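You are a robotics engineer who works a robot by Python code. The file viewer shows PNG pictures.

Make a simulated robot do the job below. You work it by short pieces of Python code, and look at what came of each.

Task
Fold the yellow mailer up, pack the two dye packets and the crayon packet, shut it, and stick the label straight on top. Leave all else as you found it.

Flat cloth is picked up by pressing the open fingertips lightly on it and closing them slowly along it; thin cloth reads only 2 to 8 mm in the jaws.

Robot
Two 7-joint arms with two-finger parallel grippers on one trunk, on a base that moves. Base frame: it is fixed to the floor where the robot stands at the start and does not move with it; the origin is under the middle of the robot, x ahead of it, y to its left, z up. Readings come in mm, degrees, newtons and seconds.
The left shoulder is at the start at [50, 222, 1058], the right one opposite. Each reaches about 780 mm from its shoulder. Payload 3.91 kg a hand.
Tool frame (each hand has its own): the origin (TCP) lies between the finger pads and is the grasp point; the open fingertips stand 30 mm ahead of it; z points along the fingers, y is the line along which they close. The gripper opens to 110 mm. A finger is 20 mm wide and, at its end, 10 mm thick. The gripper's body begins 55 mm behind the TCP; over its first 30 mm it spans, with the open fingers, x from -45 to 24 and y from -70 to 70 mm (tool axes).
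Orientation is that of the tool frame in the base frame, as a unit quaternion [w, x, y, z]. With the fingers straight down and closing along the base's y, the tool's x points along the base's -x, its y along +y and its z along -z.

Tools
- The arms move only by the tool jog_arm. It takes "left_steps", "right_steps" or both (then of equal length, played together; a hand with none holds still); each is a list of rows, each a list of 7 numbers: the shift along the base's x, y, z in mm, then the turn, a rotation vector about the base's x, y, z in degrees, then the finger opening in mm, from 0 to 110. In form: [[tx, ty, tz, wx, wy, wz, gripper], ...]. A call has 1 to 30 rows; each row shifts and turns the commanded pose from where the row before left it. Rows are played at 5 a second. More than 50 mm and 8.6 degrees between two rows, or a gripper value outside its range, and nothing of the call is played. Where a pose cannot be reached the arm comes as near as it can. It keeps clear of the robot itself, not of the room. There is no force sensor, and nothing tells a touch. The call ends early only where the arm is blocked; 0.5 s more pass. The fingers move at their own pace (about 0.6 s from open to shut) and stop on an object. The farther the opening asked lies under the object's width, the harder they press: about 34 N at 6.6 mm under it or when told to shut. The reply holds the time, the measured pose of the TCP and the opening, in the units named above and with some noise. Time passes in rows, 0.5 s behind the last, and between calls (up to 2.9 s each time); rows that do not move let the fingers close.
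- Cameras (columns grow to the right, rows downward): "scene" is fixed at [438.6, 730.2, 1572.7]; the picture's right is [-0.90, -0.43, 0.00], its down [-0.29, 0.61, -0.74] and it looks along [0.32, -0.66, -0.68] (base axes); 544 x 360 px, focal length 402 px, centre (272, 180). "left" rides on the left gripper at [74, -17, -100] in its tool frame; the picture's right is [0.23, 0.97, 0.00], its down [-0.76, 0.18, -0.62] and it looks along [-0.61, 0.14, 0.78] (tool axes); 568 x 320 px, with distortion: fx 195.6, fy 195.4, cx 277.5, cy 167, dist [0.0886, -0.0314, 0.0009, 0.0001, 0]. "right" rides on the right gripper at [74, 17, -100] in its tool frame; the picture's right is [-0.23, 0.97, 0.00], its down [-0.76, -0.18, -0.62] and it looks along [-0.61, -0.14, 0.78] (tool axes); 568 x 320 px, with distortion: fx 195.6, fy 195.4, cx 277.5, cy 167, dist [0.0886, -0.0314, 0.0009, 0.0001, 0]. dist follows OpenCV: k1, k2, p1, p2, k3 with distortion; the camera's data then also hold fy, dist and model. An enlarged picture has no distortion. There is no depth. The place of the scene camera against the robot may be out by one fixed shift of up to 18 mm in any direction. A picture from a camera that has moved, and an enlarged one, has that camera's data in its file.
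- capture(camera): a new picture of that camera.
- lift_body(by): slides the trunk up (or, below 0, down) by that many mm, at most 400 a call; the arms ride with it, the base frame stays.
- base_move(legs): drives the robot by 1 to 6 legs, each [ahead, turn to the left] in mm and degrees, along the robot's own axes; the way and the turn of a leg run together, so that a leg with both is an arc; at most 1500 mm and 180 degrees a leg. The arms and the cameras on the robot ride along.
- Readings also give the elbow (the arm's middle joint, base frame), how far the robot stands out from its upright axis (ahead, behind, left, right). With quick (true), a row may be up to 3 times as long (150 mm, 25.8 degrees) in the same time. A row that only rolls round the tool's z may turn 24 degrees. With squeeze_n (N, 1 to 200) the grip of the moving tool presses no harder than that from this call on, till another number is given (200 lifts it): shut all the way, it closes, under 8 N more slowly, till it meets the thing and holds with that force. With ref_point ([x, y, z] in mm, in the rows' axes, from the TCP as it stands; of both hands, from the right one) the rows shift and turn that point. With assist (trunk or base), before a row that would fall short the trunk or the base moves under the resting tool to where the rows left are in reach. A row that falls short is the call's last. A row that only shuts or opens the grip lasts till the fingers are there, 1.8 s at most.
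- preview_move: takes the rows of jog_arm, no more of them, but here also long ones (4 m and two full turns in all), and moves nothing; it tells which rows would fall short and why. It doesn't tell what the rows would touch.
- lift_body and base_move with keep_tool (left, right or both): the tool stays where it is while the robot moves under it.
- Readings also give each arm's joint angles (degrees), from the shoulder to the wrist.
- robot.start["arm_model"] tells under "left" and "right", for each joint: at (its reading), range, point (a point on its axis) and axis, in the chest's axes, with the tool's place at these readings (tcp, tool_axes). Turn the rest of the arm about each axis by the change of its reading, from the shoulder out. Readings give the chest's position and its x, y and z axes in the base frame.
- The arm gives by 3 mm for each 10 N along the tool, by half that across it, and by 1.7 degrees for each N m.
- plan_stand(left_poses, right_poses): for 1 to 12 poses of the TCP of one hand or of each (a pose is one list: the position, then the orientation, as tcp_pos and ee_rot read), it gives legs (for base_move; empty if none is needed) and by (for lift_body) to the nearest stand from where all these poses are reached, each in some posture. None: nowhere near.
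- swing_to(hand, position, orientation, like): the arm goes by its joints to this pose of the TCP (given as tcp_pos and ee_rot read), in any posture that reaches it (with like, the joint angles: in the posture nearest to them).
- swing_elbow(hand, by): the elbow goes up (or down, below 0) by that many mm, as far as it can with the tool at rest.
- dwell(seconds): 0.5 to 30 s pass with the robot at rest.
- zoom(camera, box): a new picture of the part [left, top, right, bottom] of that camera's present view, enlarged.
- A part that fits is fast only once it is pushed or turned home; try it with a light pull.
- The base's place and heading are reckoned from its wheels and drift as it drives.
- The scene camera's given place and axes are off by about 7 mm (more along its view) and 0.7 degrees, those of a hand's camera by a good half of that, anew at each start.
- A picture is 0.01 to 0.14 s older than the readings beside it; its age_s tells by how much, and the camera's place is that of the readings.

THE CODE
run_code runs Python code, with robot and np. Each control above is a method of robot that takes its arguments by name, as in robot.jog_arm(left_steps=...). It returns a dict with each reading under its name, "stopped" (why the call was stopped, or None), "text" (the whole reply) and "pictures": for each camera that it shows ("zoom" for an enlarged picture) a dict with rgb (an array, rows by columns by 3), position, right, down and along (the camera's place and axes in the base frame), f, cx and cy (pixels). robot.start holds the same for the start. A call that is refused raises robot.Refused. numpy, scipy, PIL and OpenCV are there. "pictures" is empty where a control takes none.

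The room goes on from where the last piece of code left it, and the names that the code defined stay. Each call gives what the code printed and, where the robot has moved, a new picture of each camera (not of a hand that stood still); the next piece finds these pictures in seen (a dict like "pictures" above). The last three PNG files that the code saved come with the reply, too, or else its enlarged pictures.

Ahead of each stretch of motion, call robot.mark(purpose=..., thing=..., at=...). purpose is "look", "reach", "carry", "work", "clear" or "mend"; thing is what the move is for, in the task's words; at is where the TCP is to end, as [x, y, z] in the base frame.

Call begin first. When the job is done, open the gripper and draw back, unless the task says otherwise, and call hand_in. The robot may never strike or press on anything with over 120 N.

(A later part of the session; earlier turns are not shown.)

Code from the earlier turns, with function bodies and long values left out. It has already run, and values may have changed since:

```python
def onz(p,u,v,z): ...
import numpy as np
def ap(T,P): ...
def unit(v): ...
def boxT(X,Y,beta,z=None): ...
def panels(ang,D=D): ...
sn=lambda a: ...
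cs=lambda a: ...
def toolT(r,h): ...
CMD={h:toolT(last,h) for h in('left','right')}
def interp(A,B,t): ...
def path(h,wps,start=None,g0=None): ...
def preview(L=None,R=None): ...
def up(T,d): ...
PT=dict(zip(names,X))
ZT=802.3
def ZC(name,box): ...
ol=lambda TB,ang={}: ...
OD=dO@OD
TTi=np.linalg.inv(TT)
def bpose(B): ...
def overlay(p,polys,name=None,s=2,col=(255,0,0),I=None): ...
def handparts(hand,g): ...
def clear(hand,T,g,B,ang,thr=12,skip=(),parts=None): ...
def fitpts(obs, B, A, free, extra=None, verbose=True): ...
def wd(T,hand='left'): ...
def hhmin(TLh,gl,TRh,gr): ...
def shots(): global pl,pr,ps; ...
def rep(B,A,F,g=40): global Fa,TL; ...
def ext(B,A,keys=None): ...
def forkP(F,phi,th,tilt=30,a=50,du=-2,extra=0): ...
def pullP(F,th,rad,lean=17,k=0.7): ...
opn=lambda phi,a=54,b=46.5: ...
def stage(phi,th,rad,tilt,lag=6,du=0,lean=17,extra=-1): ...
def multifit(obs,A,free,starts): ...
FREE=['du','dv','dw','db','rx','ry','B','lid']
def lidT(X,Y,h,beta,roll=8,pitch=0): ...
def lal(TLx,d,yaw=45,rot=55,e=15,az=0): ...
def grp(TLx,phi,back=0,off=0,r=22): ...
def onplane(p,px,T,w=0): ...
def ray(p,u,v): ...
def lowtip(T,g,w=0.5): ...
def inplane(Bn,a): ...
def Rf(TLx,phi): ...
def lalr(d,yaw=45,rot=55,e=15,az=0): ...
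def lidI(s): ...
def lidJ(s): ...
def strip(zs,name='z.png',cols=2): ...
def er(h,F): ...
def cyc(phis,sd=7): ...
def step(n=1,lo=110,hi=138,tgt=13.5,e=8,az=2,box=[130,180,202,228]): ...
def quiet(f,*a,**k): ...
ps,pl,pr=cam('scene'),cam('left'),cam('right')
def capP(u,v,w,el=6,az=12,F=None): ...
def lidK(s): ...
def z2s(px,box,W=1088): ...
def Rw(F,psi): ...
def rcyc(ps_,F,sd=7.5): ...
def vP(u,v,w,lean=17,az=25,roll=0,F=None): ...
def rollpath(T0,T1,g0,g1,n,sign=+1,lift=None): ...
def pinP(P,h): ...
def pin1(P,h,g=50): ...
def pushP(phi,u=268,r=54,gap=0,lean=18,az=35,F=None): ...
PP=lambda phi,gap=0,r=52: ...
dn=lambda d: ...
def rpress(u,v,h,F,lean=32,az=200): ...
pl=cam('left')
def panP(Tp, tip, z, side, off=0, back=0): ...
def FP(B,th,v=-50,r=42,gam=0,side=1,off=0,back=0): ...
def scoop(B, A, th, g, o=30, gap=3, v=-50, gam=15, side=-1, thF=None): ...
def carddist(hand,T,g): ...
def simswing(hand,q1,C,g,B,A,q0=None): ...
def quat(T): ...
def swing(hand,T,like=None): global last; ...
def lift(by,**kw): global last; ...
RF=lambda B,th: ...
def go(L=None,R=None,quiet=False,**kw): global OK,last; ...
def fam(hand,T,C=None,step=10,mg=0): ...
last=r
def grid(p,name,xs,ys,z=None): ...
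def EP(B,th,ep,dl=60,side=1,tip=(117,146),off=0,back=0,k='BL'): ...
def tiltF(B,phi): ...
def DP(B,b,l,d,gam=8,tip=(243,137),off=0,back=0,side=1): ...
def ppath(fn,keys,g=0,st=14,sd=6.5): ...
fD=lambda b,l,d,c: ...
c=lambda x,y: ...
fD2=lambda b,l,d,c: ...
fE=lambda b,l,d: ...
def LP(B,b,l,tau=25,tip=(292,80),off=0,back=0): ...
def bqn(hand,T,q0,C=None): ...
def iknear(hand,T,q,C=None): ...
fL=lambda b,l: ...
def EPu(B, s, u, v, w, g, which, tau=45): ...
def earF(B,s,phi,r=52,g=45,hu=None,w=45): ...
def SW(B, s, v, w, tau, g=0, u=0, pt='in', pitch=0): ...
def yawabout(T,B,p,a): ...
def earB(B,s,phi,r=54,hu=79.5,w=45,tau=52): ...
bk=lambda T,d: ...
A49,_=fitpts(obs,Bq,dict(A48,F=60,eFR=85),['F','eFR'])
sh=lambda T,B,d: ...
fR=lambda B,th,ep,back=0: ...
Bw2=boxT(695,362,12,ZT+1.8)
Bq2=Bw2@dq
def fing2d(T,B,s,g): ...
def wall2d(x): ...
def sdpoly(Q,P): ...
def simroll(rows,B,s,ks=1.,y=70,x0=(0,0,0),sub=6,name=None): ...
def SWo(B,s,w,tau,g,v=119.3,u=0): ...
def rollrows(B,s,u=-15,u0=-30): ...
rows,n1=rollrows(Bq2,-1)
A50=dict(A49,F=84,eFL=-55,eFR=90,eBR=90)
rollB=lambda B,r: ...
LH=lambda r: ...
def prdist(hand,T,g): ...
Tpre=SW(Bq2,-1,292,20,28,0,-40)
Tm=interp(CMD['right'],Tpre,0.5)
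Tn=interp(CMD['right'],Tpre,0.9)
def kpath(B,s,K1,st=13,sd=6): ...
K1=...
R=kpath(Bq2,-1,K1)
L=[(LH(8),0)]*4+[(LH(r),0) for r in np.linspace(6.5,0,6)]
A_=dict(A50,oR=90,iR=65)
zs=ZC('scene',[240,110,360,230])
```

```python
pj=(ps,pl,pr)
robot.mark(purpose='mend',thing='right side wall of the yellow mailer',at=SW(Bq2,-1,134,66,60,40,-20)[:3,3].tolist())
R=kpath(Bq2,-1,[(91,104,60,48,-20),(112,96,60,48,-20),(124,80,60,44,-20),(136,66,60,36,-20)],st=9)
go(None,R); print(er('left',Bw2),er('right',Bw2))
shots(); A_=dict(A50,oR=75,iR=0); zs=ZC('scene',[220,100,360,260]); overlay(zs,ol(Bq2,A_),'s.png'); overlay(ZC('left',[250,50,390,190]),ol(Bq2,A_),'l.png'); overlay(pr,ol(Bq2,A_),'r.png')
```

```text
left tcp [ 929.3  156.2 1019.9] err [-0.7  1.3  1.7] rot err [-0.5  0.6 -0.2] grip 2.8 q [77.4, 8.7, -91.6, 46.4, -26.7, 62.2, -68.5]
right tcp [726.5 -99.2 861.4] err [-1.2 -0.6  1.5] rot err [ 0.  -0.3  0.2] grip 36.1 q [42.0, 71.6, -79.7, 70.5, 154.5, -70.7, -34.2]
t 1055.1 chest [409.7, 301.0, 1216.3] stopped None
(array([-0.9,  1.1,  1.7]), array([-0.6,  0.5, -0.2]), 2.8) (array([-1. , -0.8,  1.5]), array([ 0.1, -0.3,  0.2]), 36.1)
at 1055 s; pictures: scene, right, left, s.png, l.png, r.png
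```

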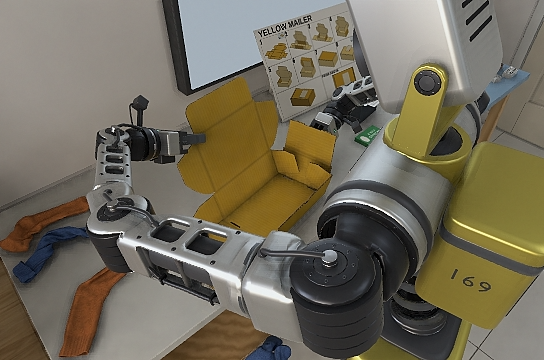

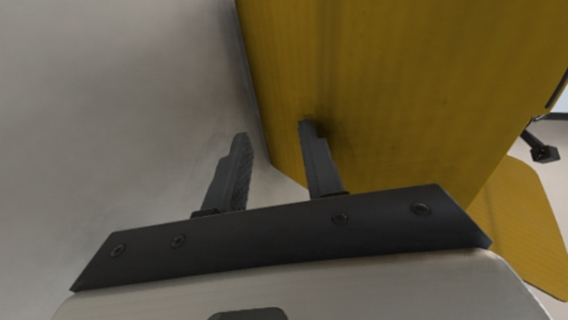

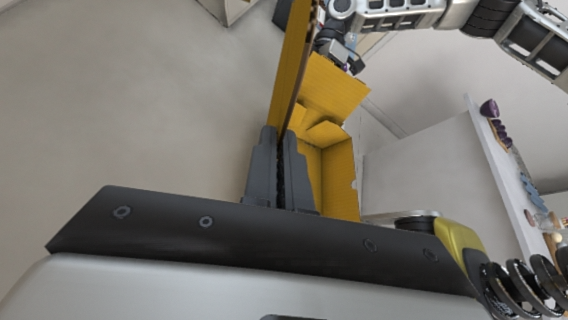

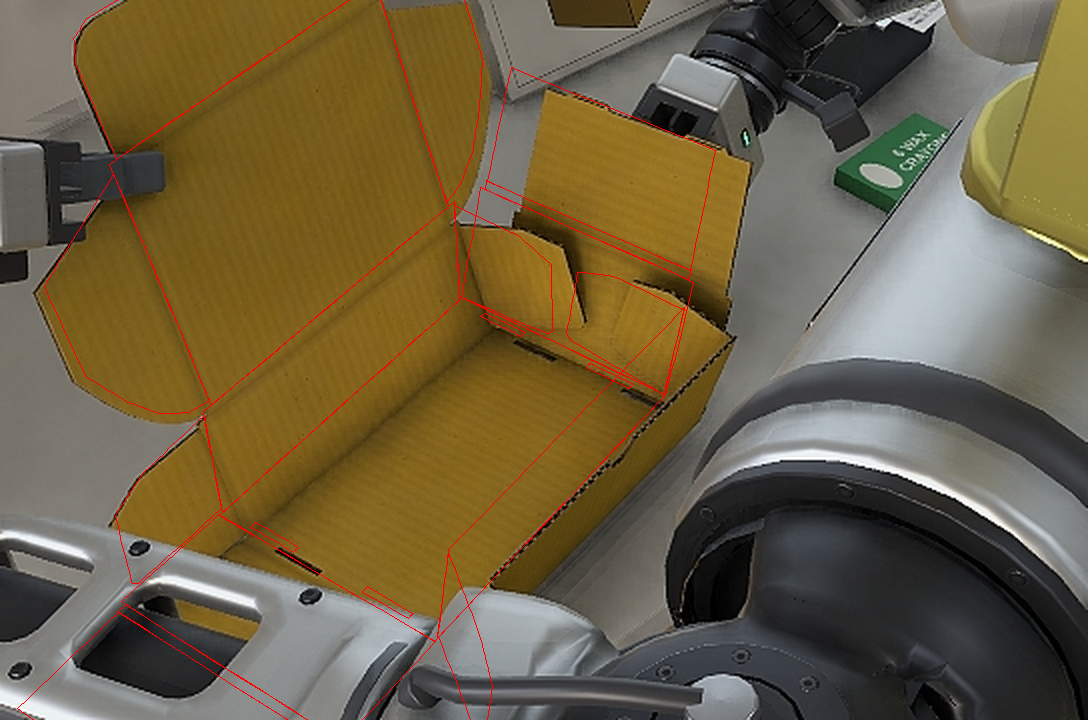

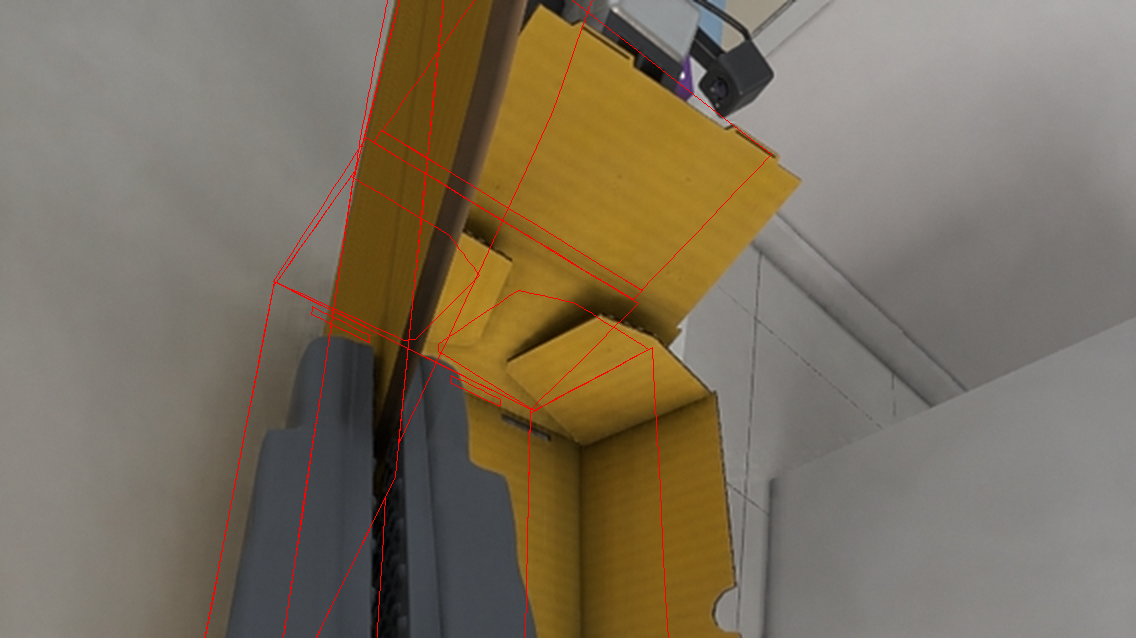

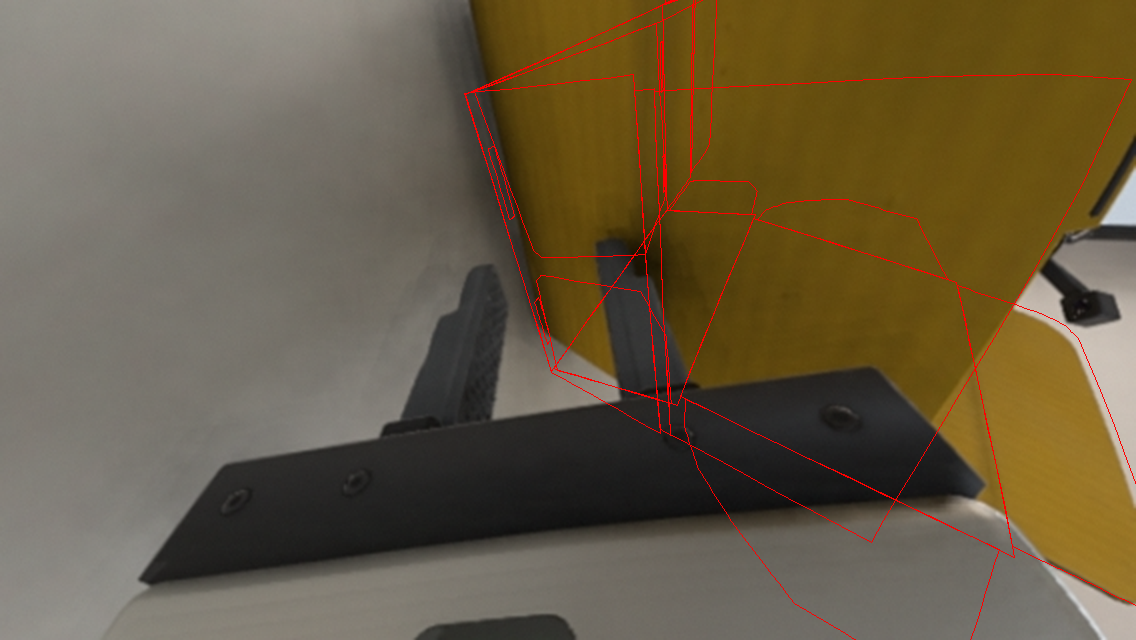

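```python
zl=ZC('left',[250,50,390,190])
obs=[(zs,(535,351),'base',(40.4,-112)),(zs,(641,398),'base',(-40.4,-112)),(zs,(298,561),'base',(40.4,112)),(zs,(456,224),'lid',(155.5,-110)),(zs,(206,418),'lid',(155.5,110)),
(zs,(735,338),'F',(-154.5,-115)),(zs,(491,581),'F',(-154.5,115)),(zs,(546,91),'iR',(71,-280)),(zs,(750,162),'iR',(-71,-280)),(zs,(565,246),'eBR',(137,-187.5)),(zs,(36,293),'dL',(275.5,177)),(zs,(112,521),'eBL',(137,187.5)),(zs,(634,282),'eFR',(-137,-187.5)),
(zl,(526,428),'base',(-40.4,-112)),(zl,(580,445),'base',(-77,-116)),(zl,(714,392),'F',(-154.5,-115)),(zl,(801,181),'iR',(-71,-280)),(zl,(600,316),'eFR',(-137,-187.5)),(zl,(512,259),'eBR',(137,-187.5)),(zl,(681,329),'oR',(-77.5,-197)),(pr,(540,335),'base',(77,-118))]
A51,B51=fitpts(obs,Bq2,dict(A50,F=70,B=68,lid=0,oR=76),FREE+['F','oR','iR','eBR','eFR','eBL'])
print(bpose(B51)); overlay(zs,ol(B51,A51),'s.png'); overlay(zl,ol(B51,A51),'l.png'); overlay(pr,ol(B51,A51),'r.png')
print(np.linalg.inv(B51@panels(A51)['lid'][0])@toolT(last,'left'))
```

```text
{'du': -26.7, 'dv': 8.2, 'dw': 3.0, 'db': -1.6, 'rx': 1.1, 'ry': 3.3, 'B': 72.3, 'lid': -1.4, 'F': 73.6, 'oR': 69.8, 'iR': 4.2, 'eBR': 81.3, 'eFR': 84.0, 'eBL': -3.4} res [ 0.  0.  2.  2.  0. -0. -1.  1.  1.  0. -0.  1. -1. -0. -0. -3.  1.  1.  0.  2.  0. -2. -1.  5. -1.  1. -2. -3. -1. -1. -0.  0.  4. -1.  1. -1. -1.
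 -1. -1. -0.  0. -6.]
[666.2 361.7  10.5 807.1]
[[  0.9  -0.   -0.4 307.3]
 [ -0.4  -0.   -0.9 111. ]
 [  0.    1.   -0.    6.9]
 [  0.    0.    0.    1. ]]
at 1055 s; pictures: s.png, l.png, r.png
```

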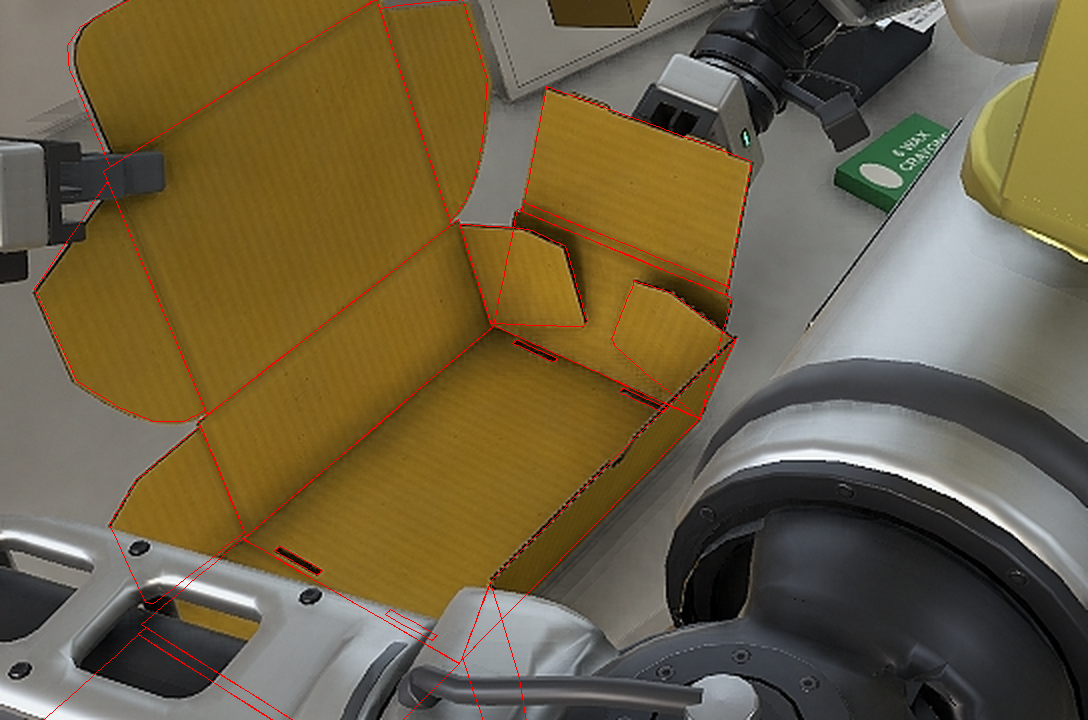

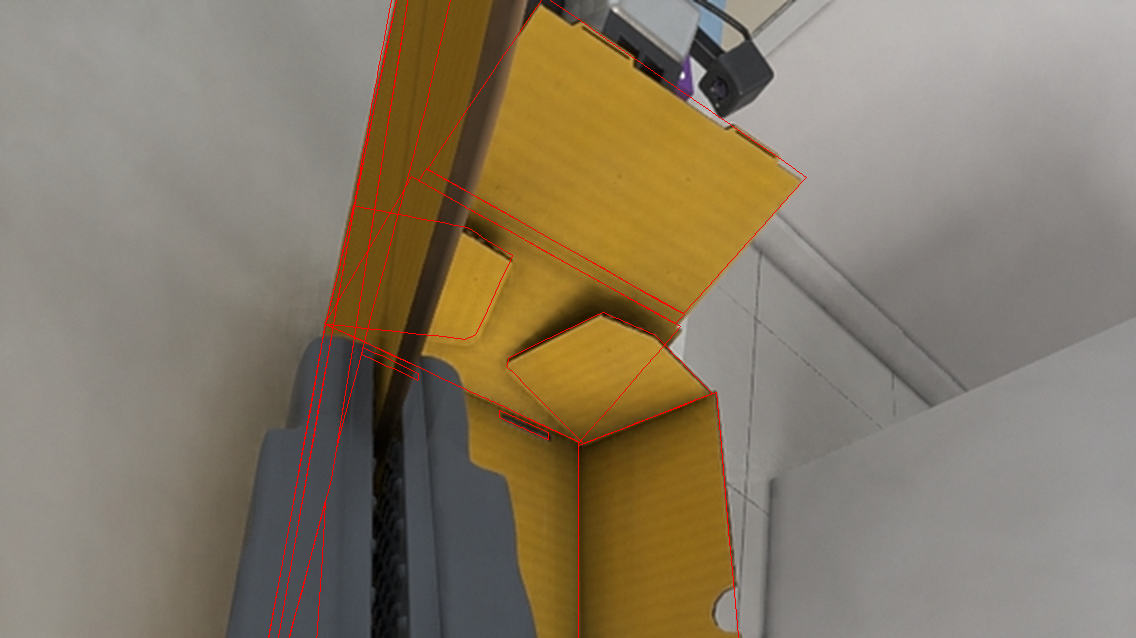

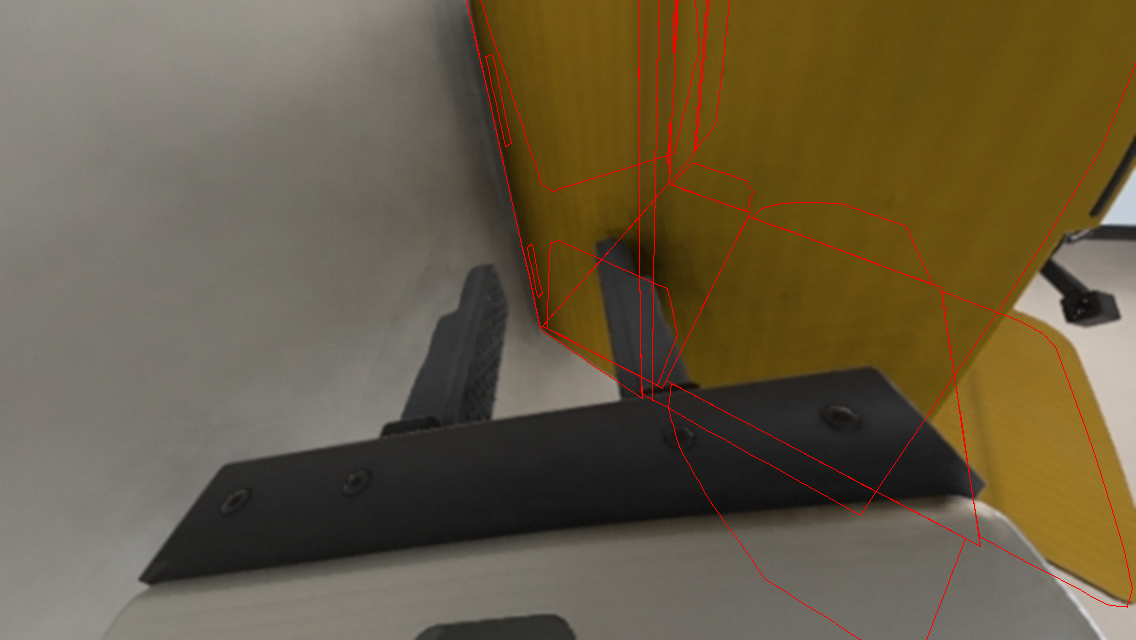

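```python
def WP(B,b,tau=15,tip=(77+50,105),off=0,back=0):
    return panP(B@panels({'B':b})['B'][0],tip,(-sn(tau),-cs(tau)),1,off,back)
B52=boxT(666,362,10.5,ZT+1.5); Bn=boxT(692,362,13,ZT+1.3)
for B_,b,bk_ in((B52,66,95),(B52,66,0),(Bn,88,0)):
    T=WP(B_,b,back=bk_); print(round(wd(T)),bqn('left',T,last['left_joint angles']),clear('left',T,30 if b<80 else 3,B_,dict(A51,B=b,lid=-18),14))
R=kpath(Bq2,-1,[(136,66,60,36,-20),(175,56,58,12,-10),(215,40,52,0,0),(252,26,44,0,5)],st=14)
T1=bk(CMD['left'],118); T2=WP(B52,66,back=100)
L=[(CMD['left'],0)]*len(R)+path('left',[(None,20,9),(None,40,9),(T1,50,25),(T2,40,25)])
print([prdist('right',T,g) for T,g in R][-3:]); print([clear('left',T,g,B52,dict(A51,B=64,lid=-19),12) for T,g in L[-8:]]); preview(L,R)
```

```text
565 (37, [51, 17, -65, 39, -43, 77, -85]) []
570 (31, [57, 8, -93, 36, -16, 65, -93]) [('f-', 'eBL', 11), ('body', 'eBL', 3), ('body', 'table', -1), ('hous', 'table', 12)]
542 (39, [54, 17, -87, 53, -22, 49, -110]) [('f+', 'B', 1), ('f+', 'eBL', 2), ('f-', 'B', 2), ('f-', 'eBL', 0), ('body', 'eBL', 3)]
[60, 53, 47]
[[], [], [], [], [], [], [], []]
preview 25 rows: every row is in reach
at 1055 s; pictures: scene
```

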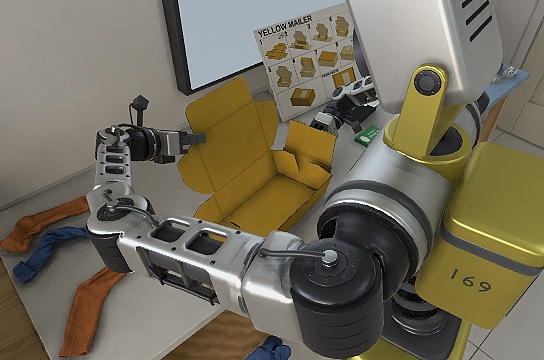

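```python
for tau in(15,19,23):
  for s_ in(52,57):
    vt=187.5-(81-(60-s_)*sn(tau))/cs(tau)
    print(tau,s_,round(vt,1),[clear('left',WP(B52,th,tau,(77+s_,vt)),3,B52,dict(A51,B=th,lid=l),14,parts=('body','hous','cam','wrist')) for th,l in((68,-19),(76,-16),(88,-10))])
```

```text
15 52 105.8 [[('body', 'eBL', 5), ('body', 'table', 4)], [('body', 'eBL', 5)], [('body', 'eBL', 5)]]
15 57 104.4 [[('body', 'eBL', 5), ('body', 'table', 8)], [('body', 'eBL', 5)], [('body', 'eBL', 5)]]
19 52 104.6 [[('body', 'eBL', 5), ('body', 'table', 10), ('cam', 'dL', 8)], [('body', 'eBL', 5), ('cam', 'dL', 9)], [('body', 'eBL', 5), ('cam', 'dL', 8)]]
19 57 102.9 [[('body', 'eBL', 5), ('cam', 'dL', 7)], [('body', 'eBL', 5), ('cam', 'dL', 7)], [('body', 'eBL', 5), ('cam', 'dL', 7)]]
23 52 102.9 [[('body', 'eBL', 5), ('cam', 'dL', 1)], [('body', 'eBL', 5), ('cam', 'dL', 0)], [('body', 'eBL', 5), ('cam', 'dL', 0)]]
23 57 100.8 [[('body', 'eBL', 5), ('body', 'dL', 11), ('cam', 'dL', 1)], [('body', 'eBL', 5), ('body', 'dL', 11), ('cam', 'dL', 0)], [('body', 'eBL', 5), ('body', 'dL', 11), ('cam', 'dL', 0)]]
at 1055 s; pictures: none, as the robot has not moved
```

```python
def WP(B,b,tau=18,tip=(77+55,104),off=0,back=0):
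    return panP(B@panels({'B':b})['B'][0],tip,(-sn(tau),-cs(tau)),1,off,back)
T2=WP(B52,70,back=100,off=-4)
L=[(CMD['left'],0)]*len(R)+path('left',[(None,20,9),(None,40,9),(T1,50,25),(T2,40,25)])
robot.mark(purpose='mend',thing='back wall of the yellow mailer, a firmer hold',at=WP(B52,68)[:3,3].tolist())
go(L,R)
shots(); A_=dict(A51,B=64,lid=-19,oR=25,iR=0); zs=ZC('scene',[160,90,360,270]); overlay(zs,ol(B52,A_),'s.png'); overlay(pl,ol(B52,A_),'l.png'); overlay(pr,ol(B52,A_),'r.png')
```

```text
left tcp [911.4 283.6 889.7] err [-0.1 -0.1 -1.2] rot err [-0.1 -0.1  0.2] grip 39.8 q [59.8, 21.6, -87.1, 44.8, -24.3, 70.0, -90.9]
right tcp [ 734.8 -207.1  844.8] err [ 1.2 -1.6  1. ] rot err [-0.  -0.1  0.1] grip 0.0 q [47.9, 66.7, -79.1, 48.3, 139.6, -79.2, -34.7]
t 1061.0 chest [407.9, 301.4, 1217.2] stopped None
at 1061 s; pictures: scene, right, left, s.png, l.png, r.png
```

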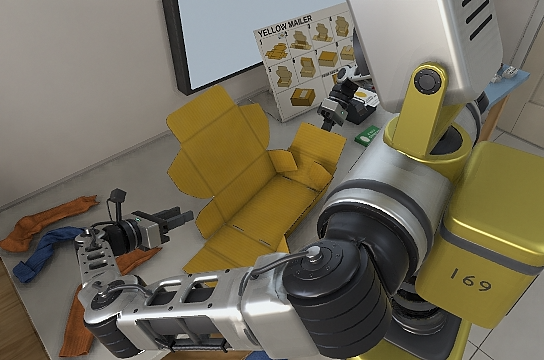

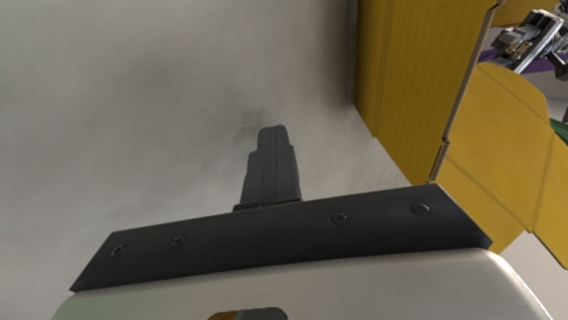

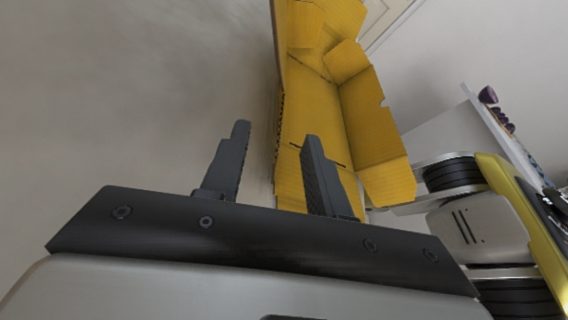

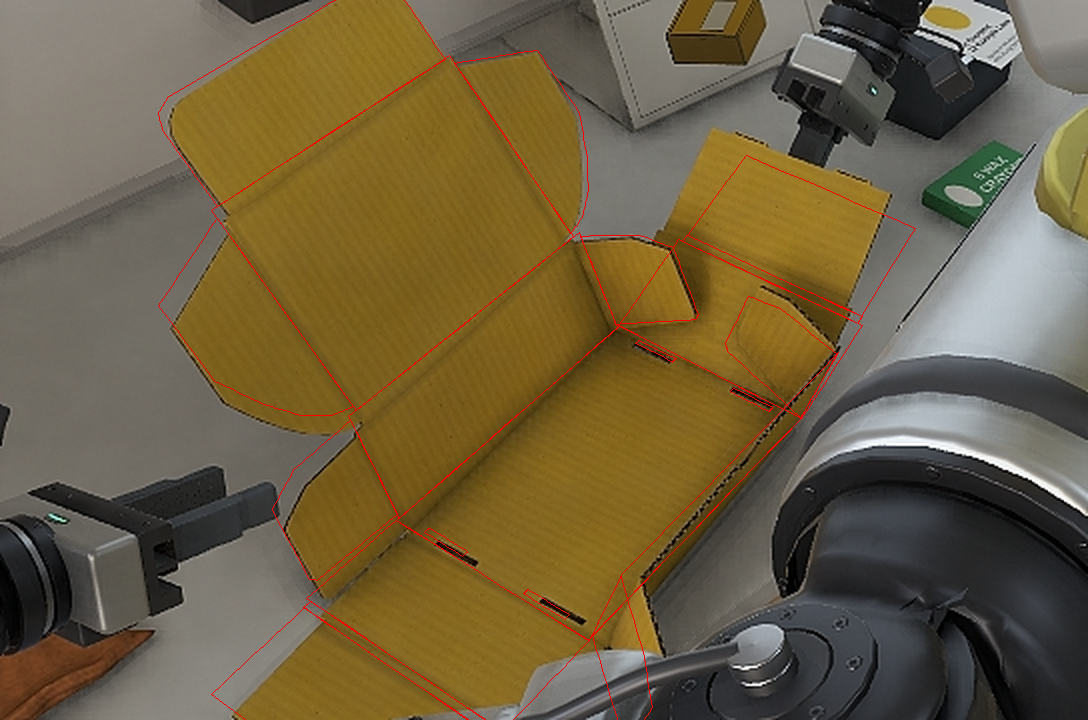

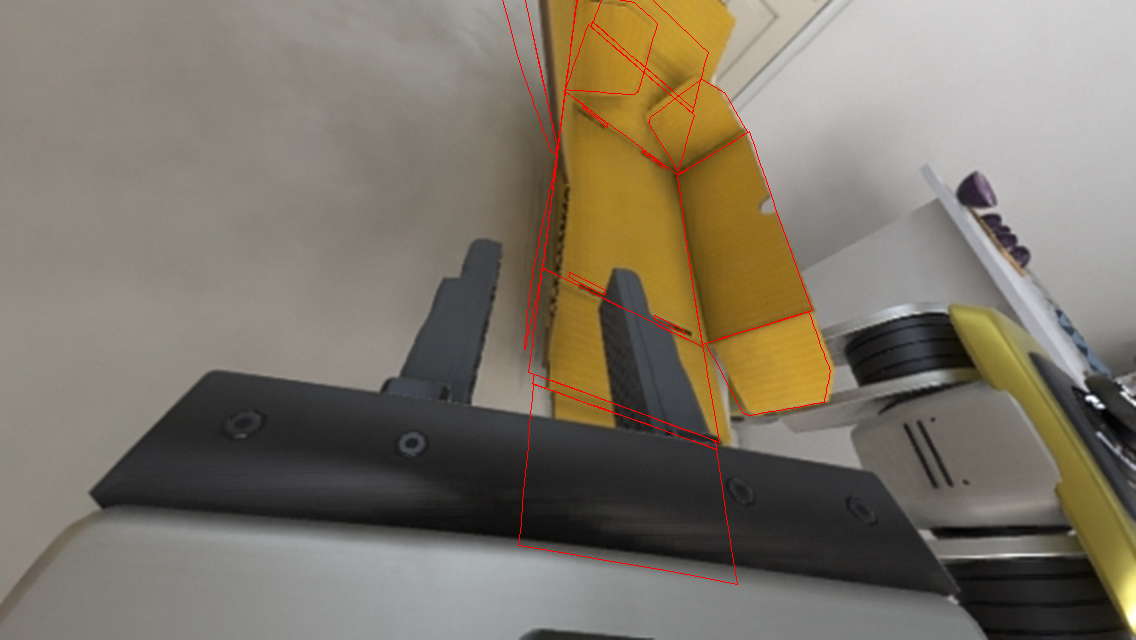

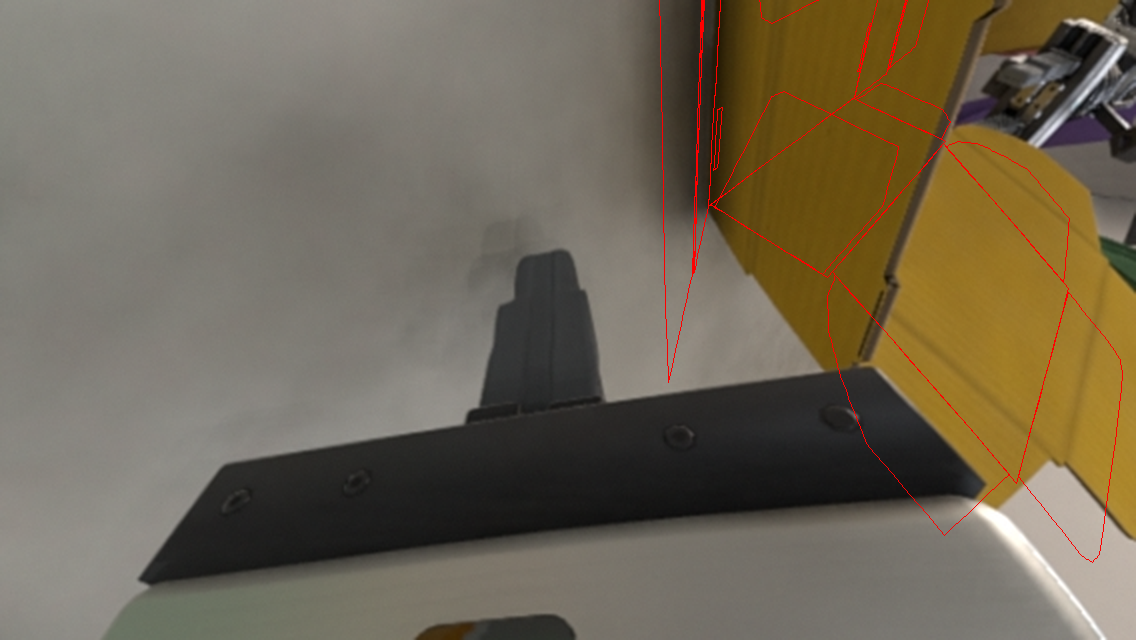

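```python
obs=[(zs,(653,354),'base',(40.4,-112.5)),(zs,(751,399),'base',(-40.4,-112.5)),(zs,(456,553),'base',(40.4,112.5)),(zs,(562,611),'base',(-40.4,112.5)),(zs,(577,240),'lid',(155.5,-110)),(zs,(357,427),'lid',(155.5,110)),
(zs,(838,350),'F',(-154.5,-115)),(zs,(642,581),'F',(-154.5,115)),(zs,(712,129),'iR',(71,-280)),(zs,(890,194),'iR',(-71,-280)),(zs,(672,251),'eBR',(137,-187.5)),(zs,(173,327),'dL',(275.5,177)),(zs,(538,51),'dR',(275.5,-177)),(zs,(285,534),'eBL',(137,187.5)),(zs,(762,287),'eFR',(-137,-187.5)),(zs,(233,715),'iL',(71,280)),
(pl,(592,291),'base',(40.4,112.5)),(pl,(673,328),'base',(-40.4,112.5)),(pl,(594,118),'base',(40.4,-112.5)),(pl,(813,310),'F',(-154.5,115)),(pl,(749,132),'F',(-154.5,-115)),(pl,(704,345),'base',(-77,116)),(pl,(827,402),'eFL',(-137,187.5)),(pl,(567,183),'B',(155.5,112)),(pr,(708,212),'base',(77,-118)),(pr,(751,274),'oR',(77.5,-197))]
A52,B52=fitpts(obs,boxT(666,362,10.5,ZT+1.5),dict(A51,B=64,lid=-19,oR=45,iR=5),FREE+['F','oR','iR','eBR','eFR','eBL','eFL','dL'])
print(bpose(B52)); overlay(zs,ol(B52,A52),'s.png'); overlay(pl,ol(B52,A52),'l.png')
```

```text
{'du': -3.0, 'dv': -1.2, 'dw': -3.0, 'db': 2.8, 'rx': -0.4, 'ry': 1.1, 'B': 65.7, 'lid': -12.2, 'F': 71.3, 'oR': 44.9, 'iR': -4.8, 'eBR': 77.6, 'eFR': 72.6, 'eBL': -2.8, 'eFL': -51.4, 'dL': 3.3} res [-0. -1.  0. -2. -1.  1. -2.  1. -7.  3.  5.  2.  2. -1. -1. -1.  1. -1.  1. -1. -0. -0.  0.  0. -0. -0.  1. -3. -0. -0. -2.  2.  1.  2.  1. -0. -3.
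  0. -0.  2. -3. -3.  3. -0. -3.  1.  1. -7. -3. -4.  0. -0.]
[663.2 360.3  13.3 800.8]
at 1061 s; pictures: s.png, l.png
```

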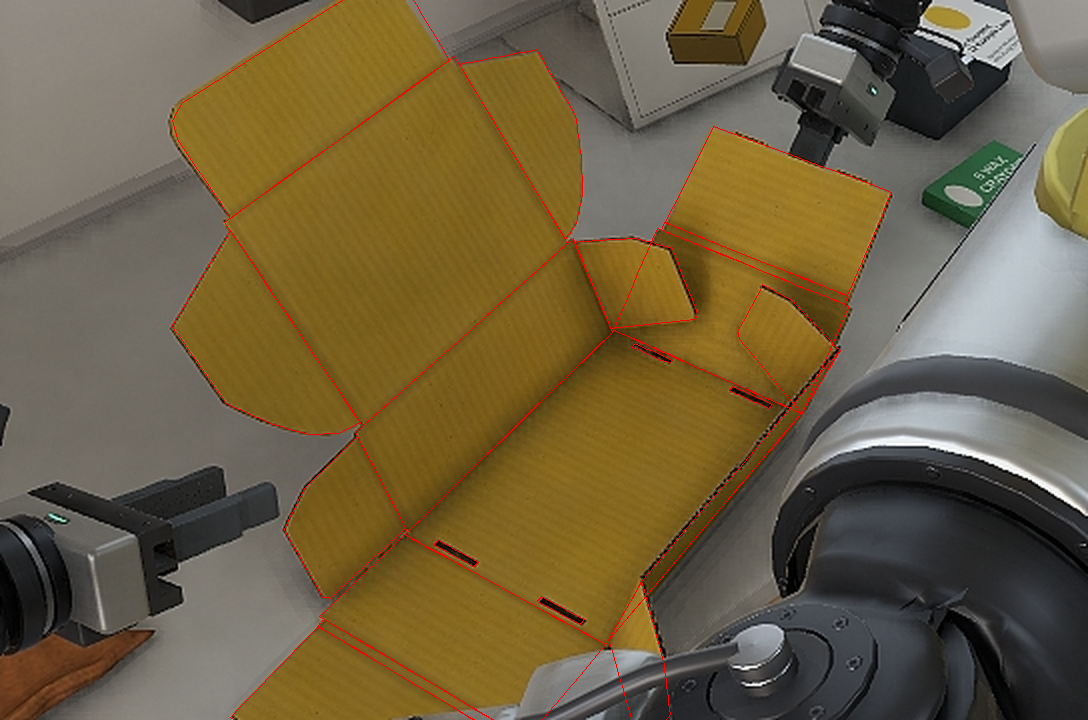

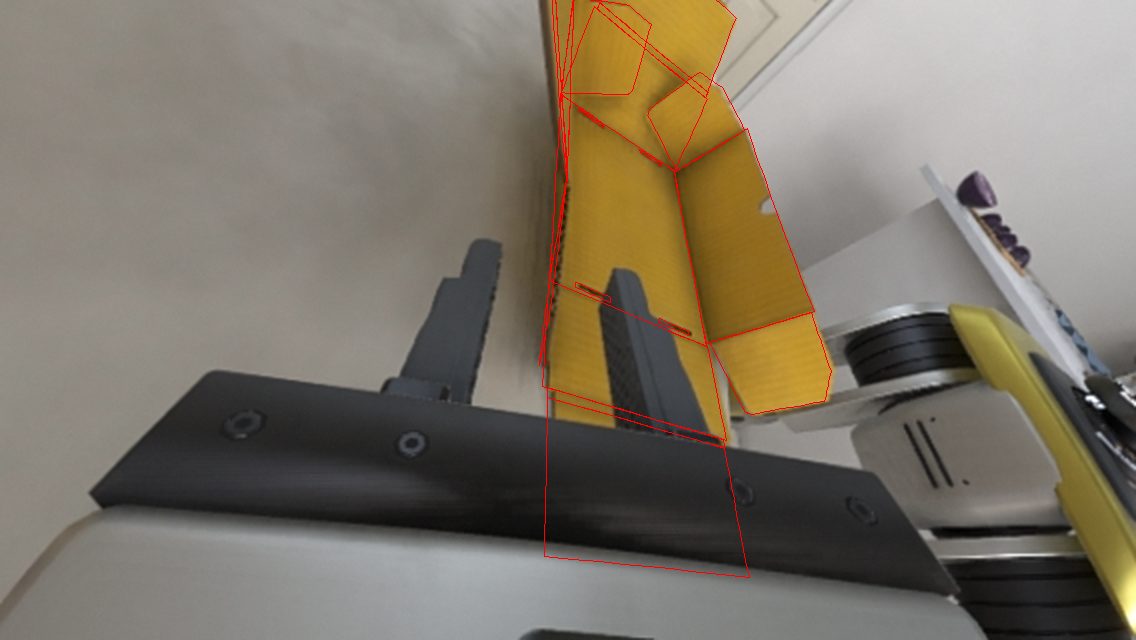

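```python
A53,B53=fitpts(obs,boxT(663.5,361,13.3,ZT+1.3),A52,['du','dv','db','B','lid','F','oR','iR'])
print(bpose(B53))
Tg=WP(B53,68.5,off=-2); print(clear('left',Tg,3,B53,A53,14,parts=('body','hous','cam','wrist')))
L=path('left',[(WP(B53,68.5,off=-2,back=55),32,16),(WP(B53,68.5,off=-2,back=15),26,14),(Tg,24,8),(Tg,10,9),(Tg,0,9),(Tg,0,9)])
robot.mark(purpose='reach',thing='back wall of the yellow mailer',at=Tg[:3,3].tolist())
go(L,None); print(er('left',B53))
Bn=boxT(700,362,14,ZT+1.3)
L=[(WP(interp(B53,Bn,s),68.5+19.5*min(1,s*1.4),off=-2*(1-s)),0) for s in np.linspace(0,1,9)[1:]]; preview(L,None)
if OK and last['left_gripper_width']<3.6:
    robot.mark(purpose='work',thing='back wall of the yellow mailer',at=L[-1][0][:3,3].tolist())
    go(L,None); print(er('left',Bn))
shots(); A_=dict(A53,B=88,lid=-10,F=80); zs=ZC('scene',[160,90,360,270]); overlay(zs,ol(Bn,A_),'s.png'); overlay(pl,ol(Bn,A_),'l.png'); overlay(pr,ol(Bn,A_),'r.png')
```

```text
{'du': -1.1, 'dv': 1.1, 'db': 0.3, 'B': 65.3, 'lid': -12.7, 'F': 72.2, 'oR': 41.9, 'iR': 2.9} res [ -1.  -2.  -1.  -2.  -2.  -0.  -2.   0.  -8.   1.   5.  -1.   2.  -1.   1.  -1.   1.  -4.   2.  -1.  -0.  -2.  -1.  -4.  -1.  -4.  -0.  -6.  -1.
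  -0.  -4.   1.   6.   2.   5.   1.  -1.  -1.   4.   2.  -2.  -3.   6.   1.   1.   1.  10. -10.   4.  -5.  -0.  -0.]
[662.2 361.9  13.6 803.6]
[('body', 'eBL', 4), ('body', 'table', 11), ('cam', 'dL', 10)]
left tcp [870.1 199.9 861.5] err [-1.6 -1.  -0.2] rot err [-0.1  0.2 -0.2] grip 2.6 q [56.2, 15.6, -89.7, 50.9, -23.5, 54.9, -88.7]
right tcp [ 734.7 -207.2  844.7] err [ 1.1 -1.7  0.9] rot err [-0.  -0.1  0.1] grip 0.0 q [48.1, 67.0, -79.1, 48.7, 139.6, -79.2, -34.5]
t 1063.9 chest [408.9, 302.3, 1214.3] stopped None
(array([-1.4, -1.2, -0.2]), array([-0.1,  0.2, -0.2]), 2.6)
preview 8 rows: every row is in reach
left tcp [883.6 191.8 866.3] err [ 0.6  0.9 -0.5] rot err [-0.   0.3  0.2] grip 2.6 q [54.7, 16.9, -85.6, 55.8, -28.8, 46.2, -102.9]
right tcp [ 734.8 -207.2  844.7] err [ 1.2 -1.7  0.9] rot err [-0.  -0.1  0.1] grip 0.0 q [48.1, 67.0, -79.1, 48.8, 139.6, -79.2, -34.5]
t 1065.9 chest [409.1, 302.3, 1214.2] stopped None
(array([ 0.5,  1. , -0.5]), array([-0.1,  0.3,  0.2]), 2.6)
at 1066 s; pictures: scene, left, s.png, l.png, r.png
```

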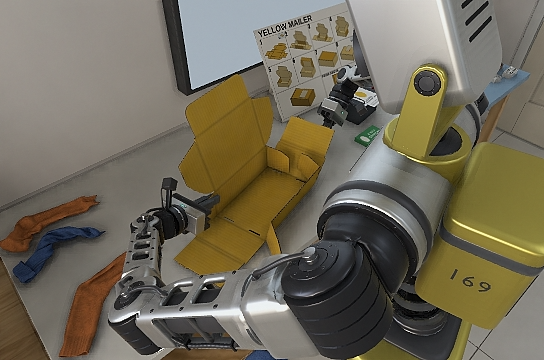

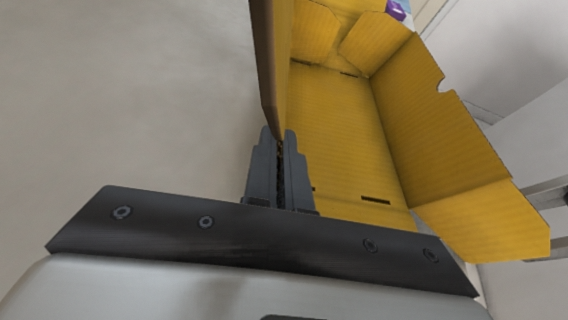

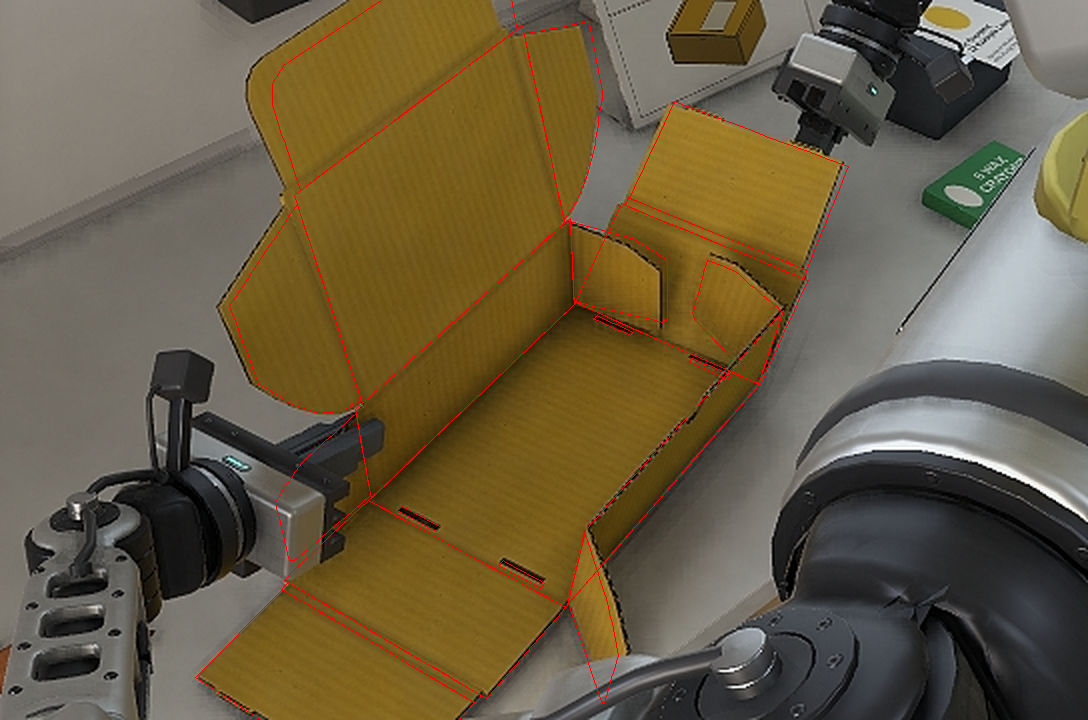

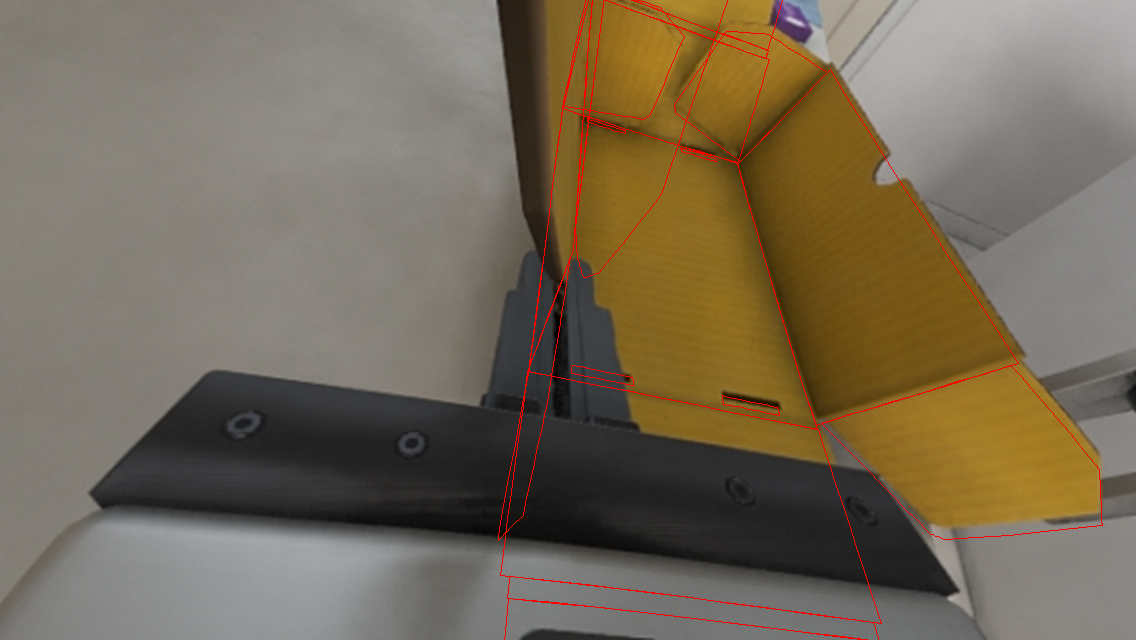

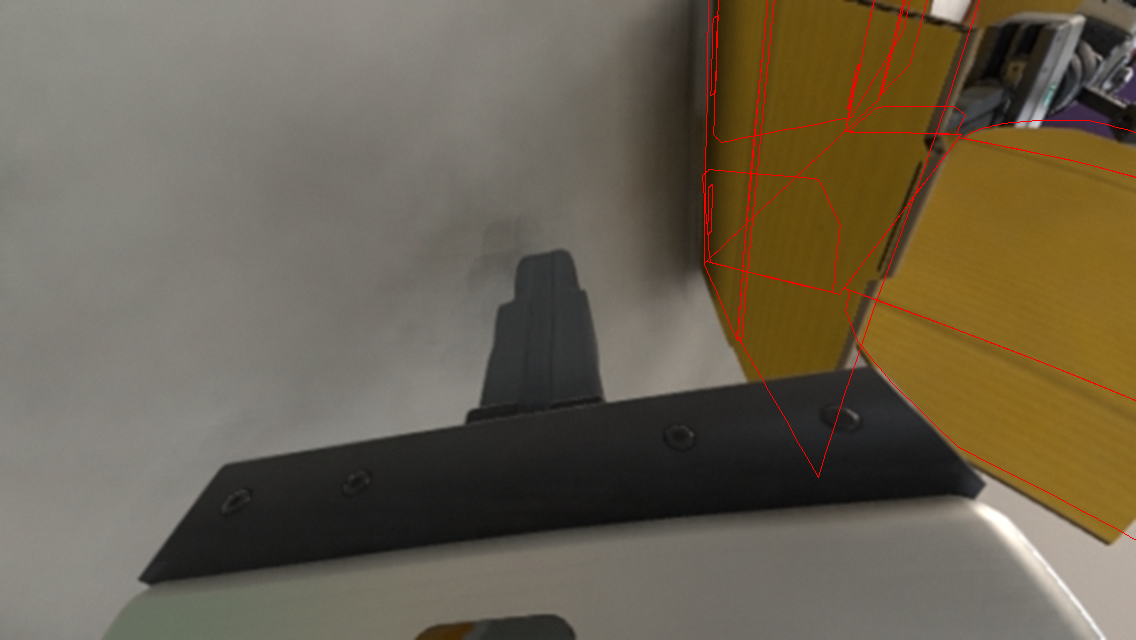

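```python
def vpath(B,s,K2,u,n=3):
    out=[]
    for a,b in zip(K2[:-1],K2[1:]):
        m=max(n,int(np.ceil(abs(a[1]-b[1])/6)))
        for k in range(1,m+1):
            p=np.array(a)+(np.array(b)-np.array(a))*k/m; out.append((SWo(B,s,*p[:3],u=u if len(p)<4 else p[3]),p[2]))
    return out
u_=8
K1=[(250,27,44,0,0),(203,66,60,10,u_),(176,88,66,30,u_),(150,100,70,44,u_),(124,104,70,48,u_),(108,102,70,48,u_),(99.5,99,70,48,u_)]
K2=[(44.5,70,48),(48,55,44),(48,35,44),(40,18,36),(30,6,24),(24,0,12)]
R1=kpath(Bn,-1,K1); R2=vpath(Bn,-1,K2,u_)
for ks in(1.,0.5,2.):
    res=simroll([(SW(Bn,-1,*K1[0]),0)]+R1+R2,Bn,-1,ks,x0=(42,1,1),y=50,name='s.png' if ks==1 else None); print(ks,len(R1),[(int(a),int(b+c)) for a,b,c in res])
A54=dict(A53,B=88,lid=-16,F=80,eBR=90,eFR=90,eFL=-56)
for (T,g) in (R1+R2)[::3]+R2[-1:]: print(clear('right',T,g,Bn,A54,16,skip=('oR','iR','sR','eFR','eBR')),round(hhmin(CMD['left'],3,T,g)),prdist('right',T,g),end=' | ')
preview(None,R1+R2[:3])
```

```text
1.0 17 [(42, 2), (42, 2), (42, 2), (42, 2), (42, 2), (44, 2), (50, 5), (56, 7), (60, 10), (65, 12), (69, 15), (74, 17), (79, 17), (83, 20), (87, 21), (91, 31), (91, 65), (91, 76), (91, 84), (90, 91), (90, 96), (89, 101), (89, 106), (89, 109), (89, 120), (89, 130), (89, 139), (89, 146), (89, 154), (89, 161), (89, 165), (89, 171), (90, 176)]
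0.5 17 [(42, 2), (42, 2), (42, 2), (42, 2), (42, 2), (44, 3), (49, 9), (55, 11), (58, 17), (63, 19), (67, 25), (70, 31), (74, 34), (80, 29), (86, 26), (91, 32), (91, 66), (90, 77), (90, 85), (89, 92), (89, 97), (89, 102), (89, 106), (89, 109), (89, 120), (89, 131), (89, 138), (89, 147), (89, 154), (89, 160), (89, 166), (89, 170), (90, 175)]
2.0 17 [(42, 2), (42, 2), (42, 2), (42, 2), (42, 2), (44, 2), (50, 4), (56, 5), (61, 7), (66, 8), (71, 9), (76, 9), (80, 9), (85, 11), (89, 12), (91, 29), (91, 66), (91, 75), (91, 84), (90, 91), (91, 95), (90, 101), (90, 105), (89, 110), (89, 121), (89, 130), (89, 139), (89, 147), (89, 154), (89, 160), (89, 165), (89, 170), (90, 175)]
[] 347 53 | [] 318 57 | [] 291 54 | [] 266 50 | [] 242 62 | [] 218 81 | [] 201 125 | [] 190 193 | [] 182 240 | [] 175 262 | [] 157 271 | [] 152 273 | preview 20 rows: every row is in reach
at 1066 s; pictures: scene, s.png
```

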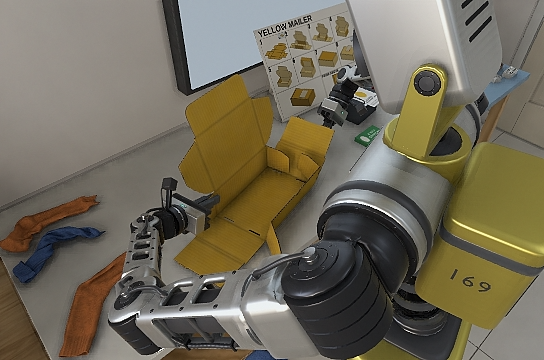

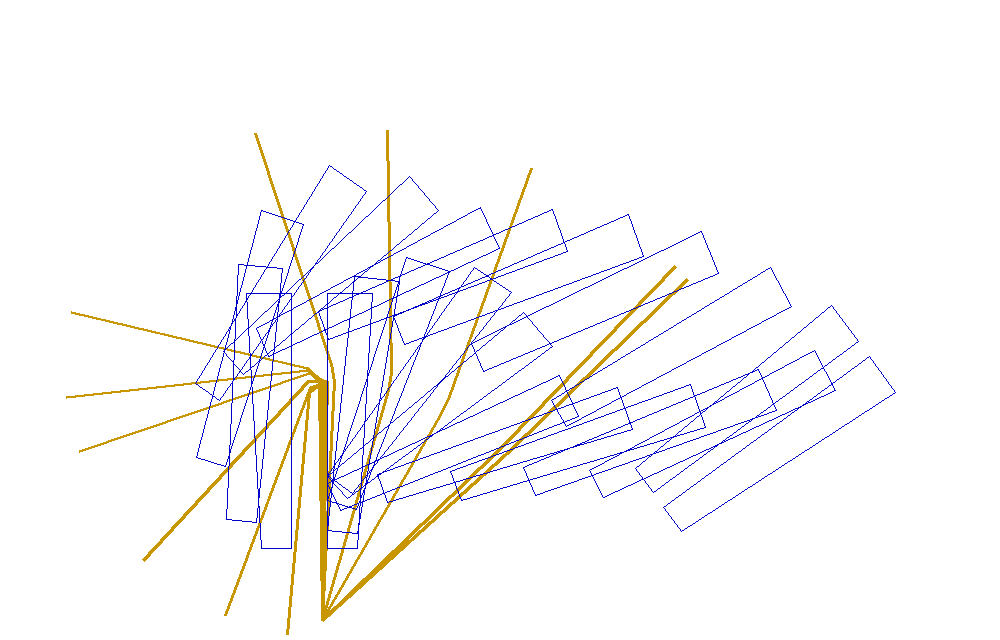

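```python
K1=[(250,27,44,0,0),(206,69,60,10,u_),(179,93,66,32,u_),(151,106,70,48,u_),(124,110,70,52,u_),(107,108,70,52,u_),(98,103,70,52,u_)]
K2=[(44.7,70,52),(48,55,48),(48,35,46),(40,18,36),(30,6,24),(24,0,12)]
R=kpath(Bn,-1,K1[:5]); L=path('left',[(up(CMD['left'],-1.5),0,5)])
robot.mark(purpose='work',thing='right side wall of the yellow mailer',at=SWo(Bn,-1,24,0,12,u=u_)[:3,3].tolist())
go(L,R); print(er('left',Bn),er('right',Bn))
def look3(B,A,box=[200,90,360,250],lb=None):
    global zs,zl
    shots(); zs=ZC('scene',box); overlay(zs,ol(B,A),'s.png'); zl=pl if lb is None else ZC('left',lb); overlay(zl,ol(B,A),'l.png'); overlay(pr,ol(B,A),'r.png')
look3(Bn,dict(A54,oR=80,iR=15,eBR=82,eFR=82))
```

```text
left tcp [883.7 191.8 866.3] err [0.7 0.9 1. ] rot err [-0.   0.4 -0. ] grip 2.6 q [54.5, 16.7, -85.4, 55.2, -28.7, 46.5, -103.3]
right tcp [767.1 -92.2 889.4] err [-2.4  0.5  0.4] rot err [-0.   0.  -0.1] grip 51.8 q [33.9, 60.7, -55.6, 57.8, 146.9, -86.3, -27.4]
t 1069.6 chest [408.8, 301.6, 1216.0] stopped None
(array([0.6, 1. , 1. ]), array([-0.1,  0.4, -0. ]), 2.6) (array([-2.5,  0.1,  0.4]), array([-0. ,  0. , -0.1]), 51.8)
at 1070 s; pictures: scene, right, s.png, l.png, r.png
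```

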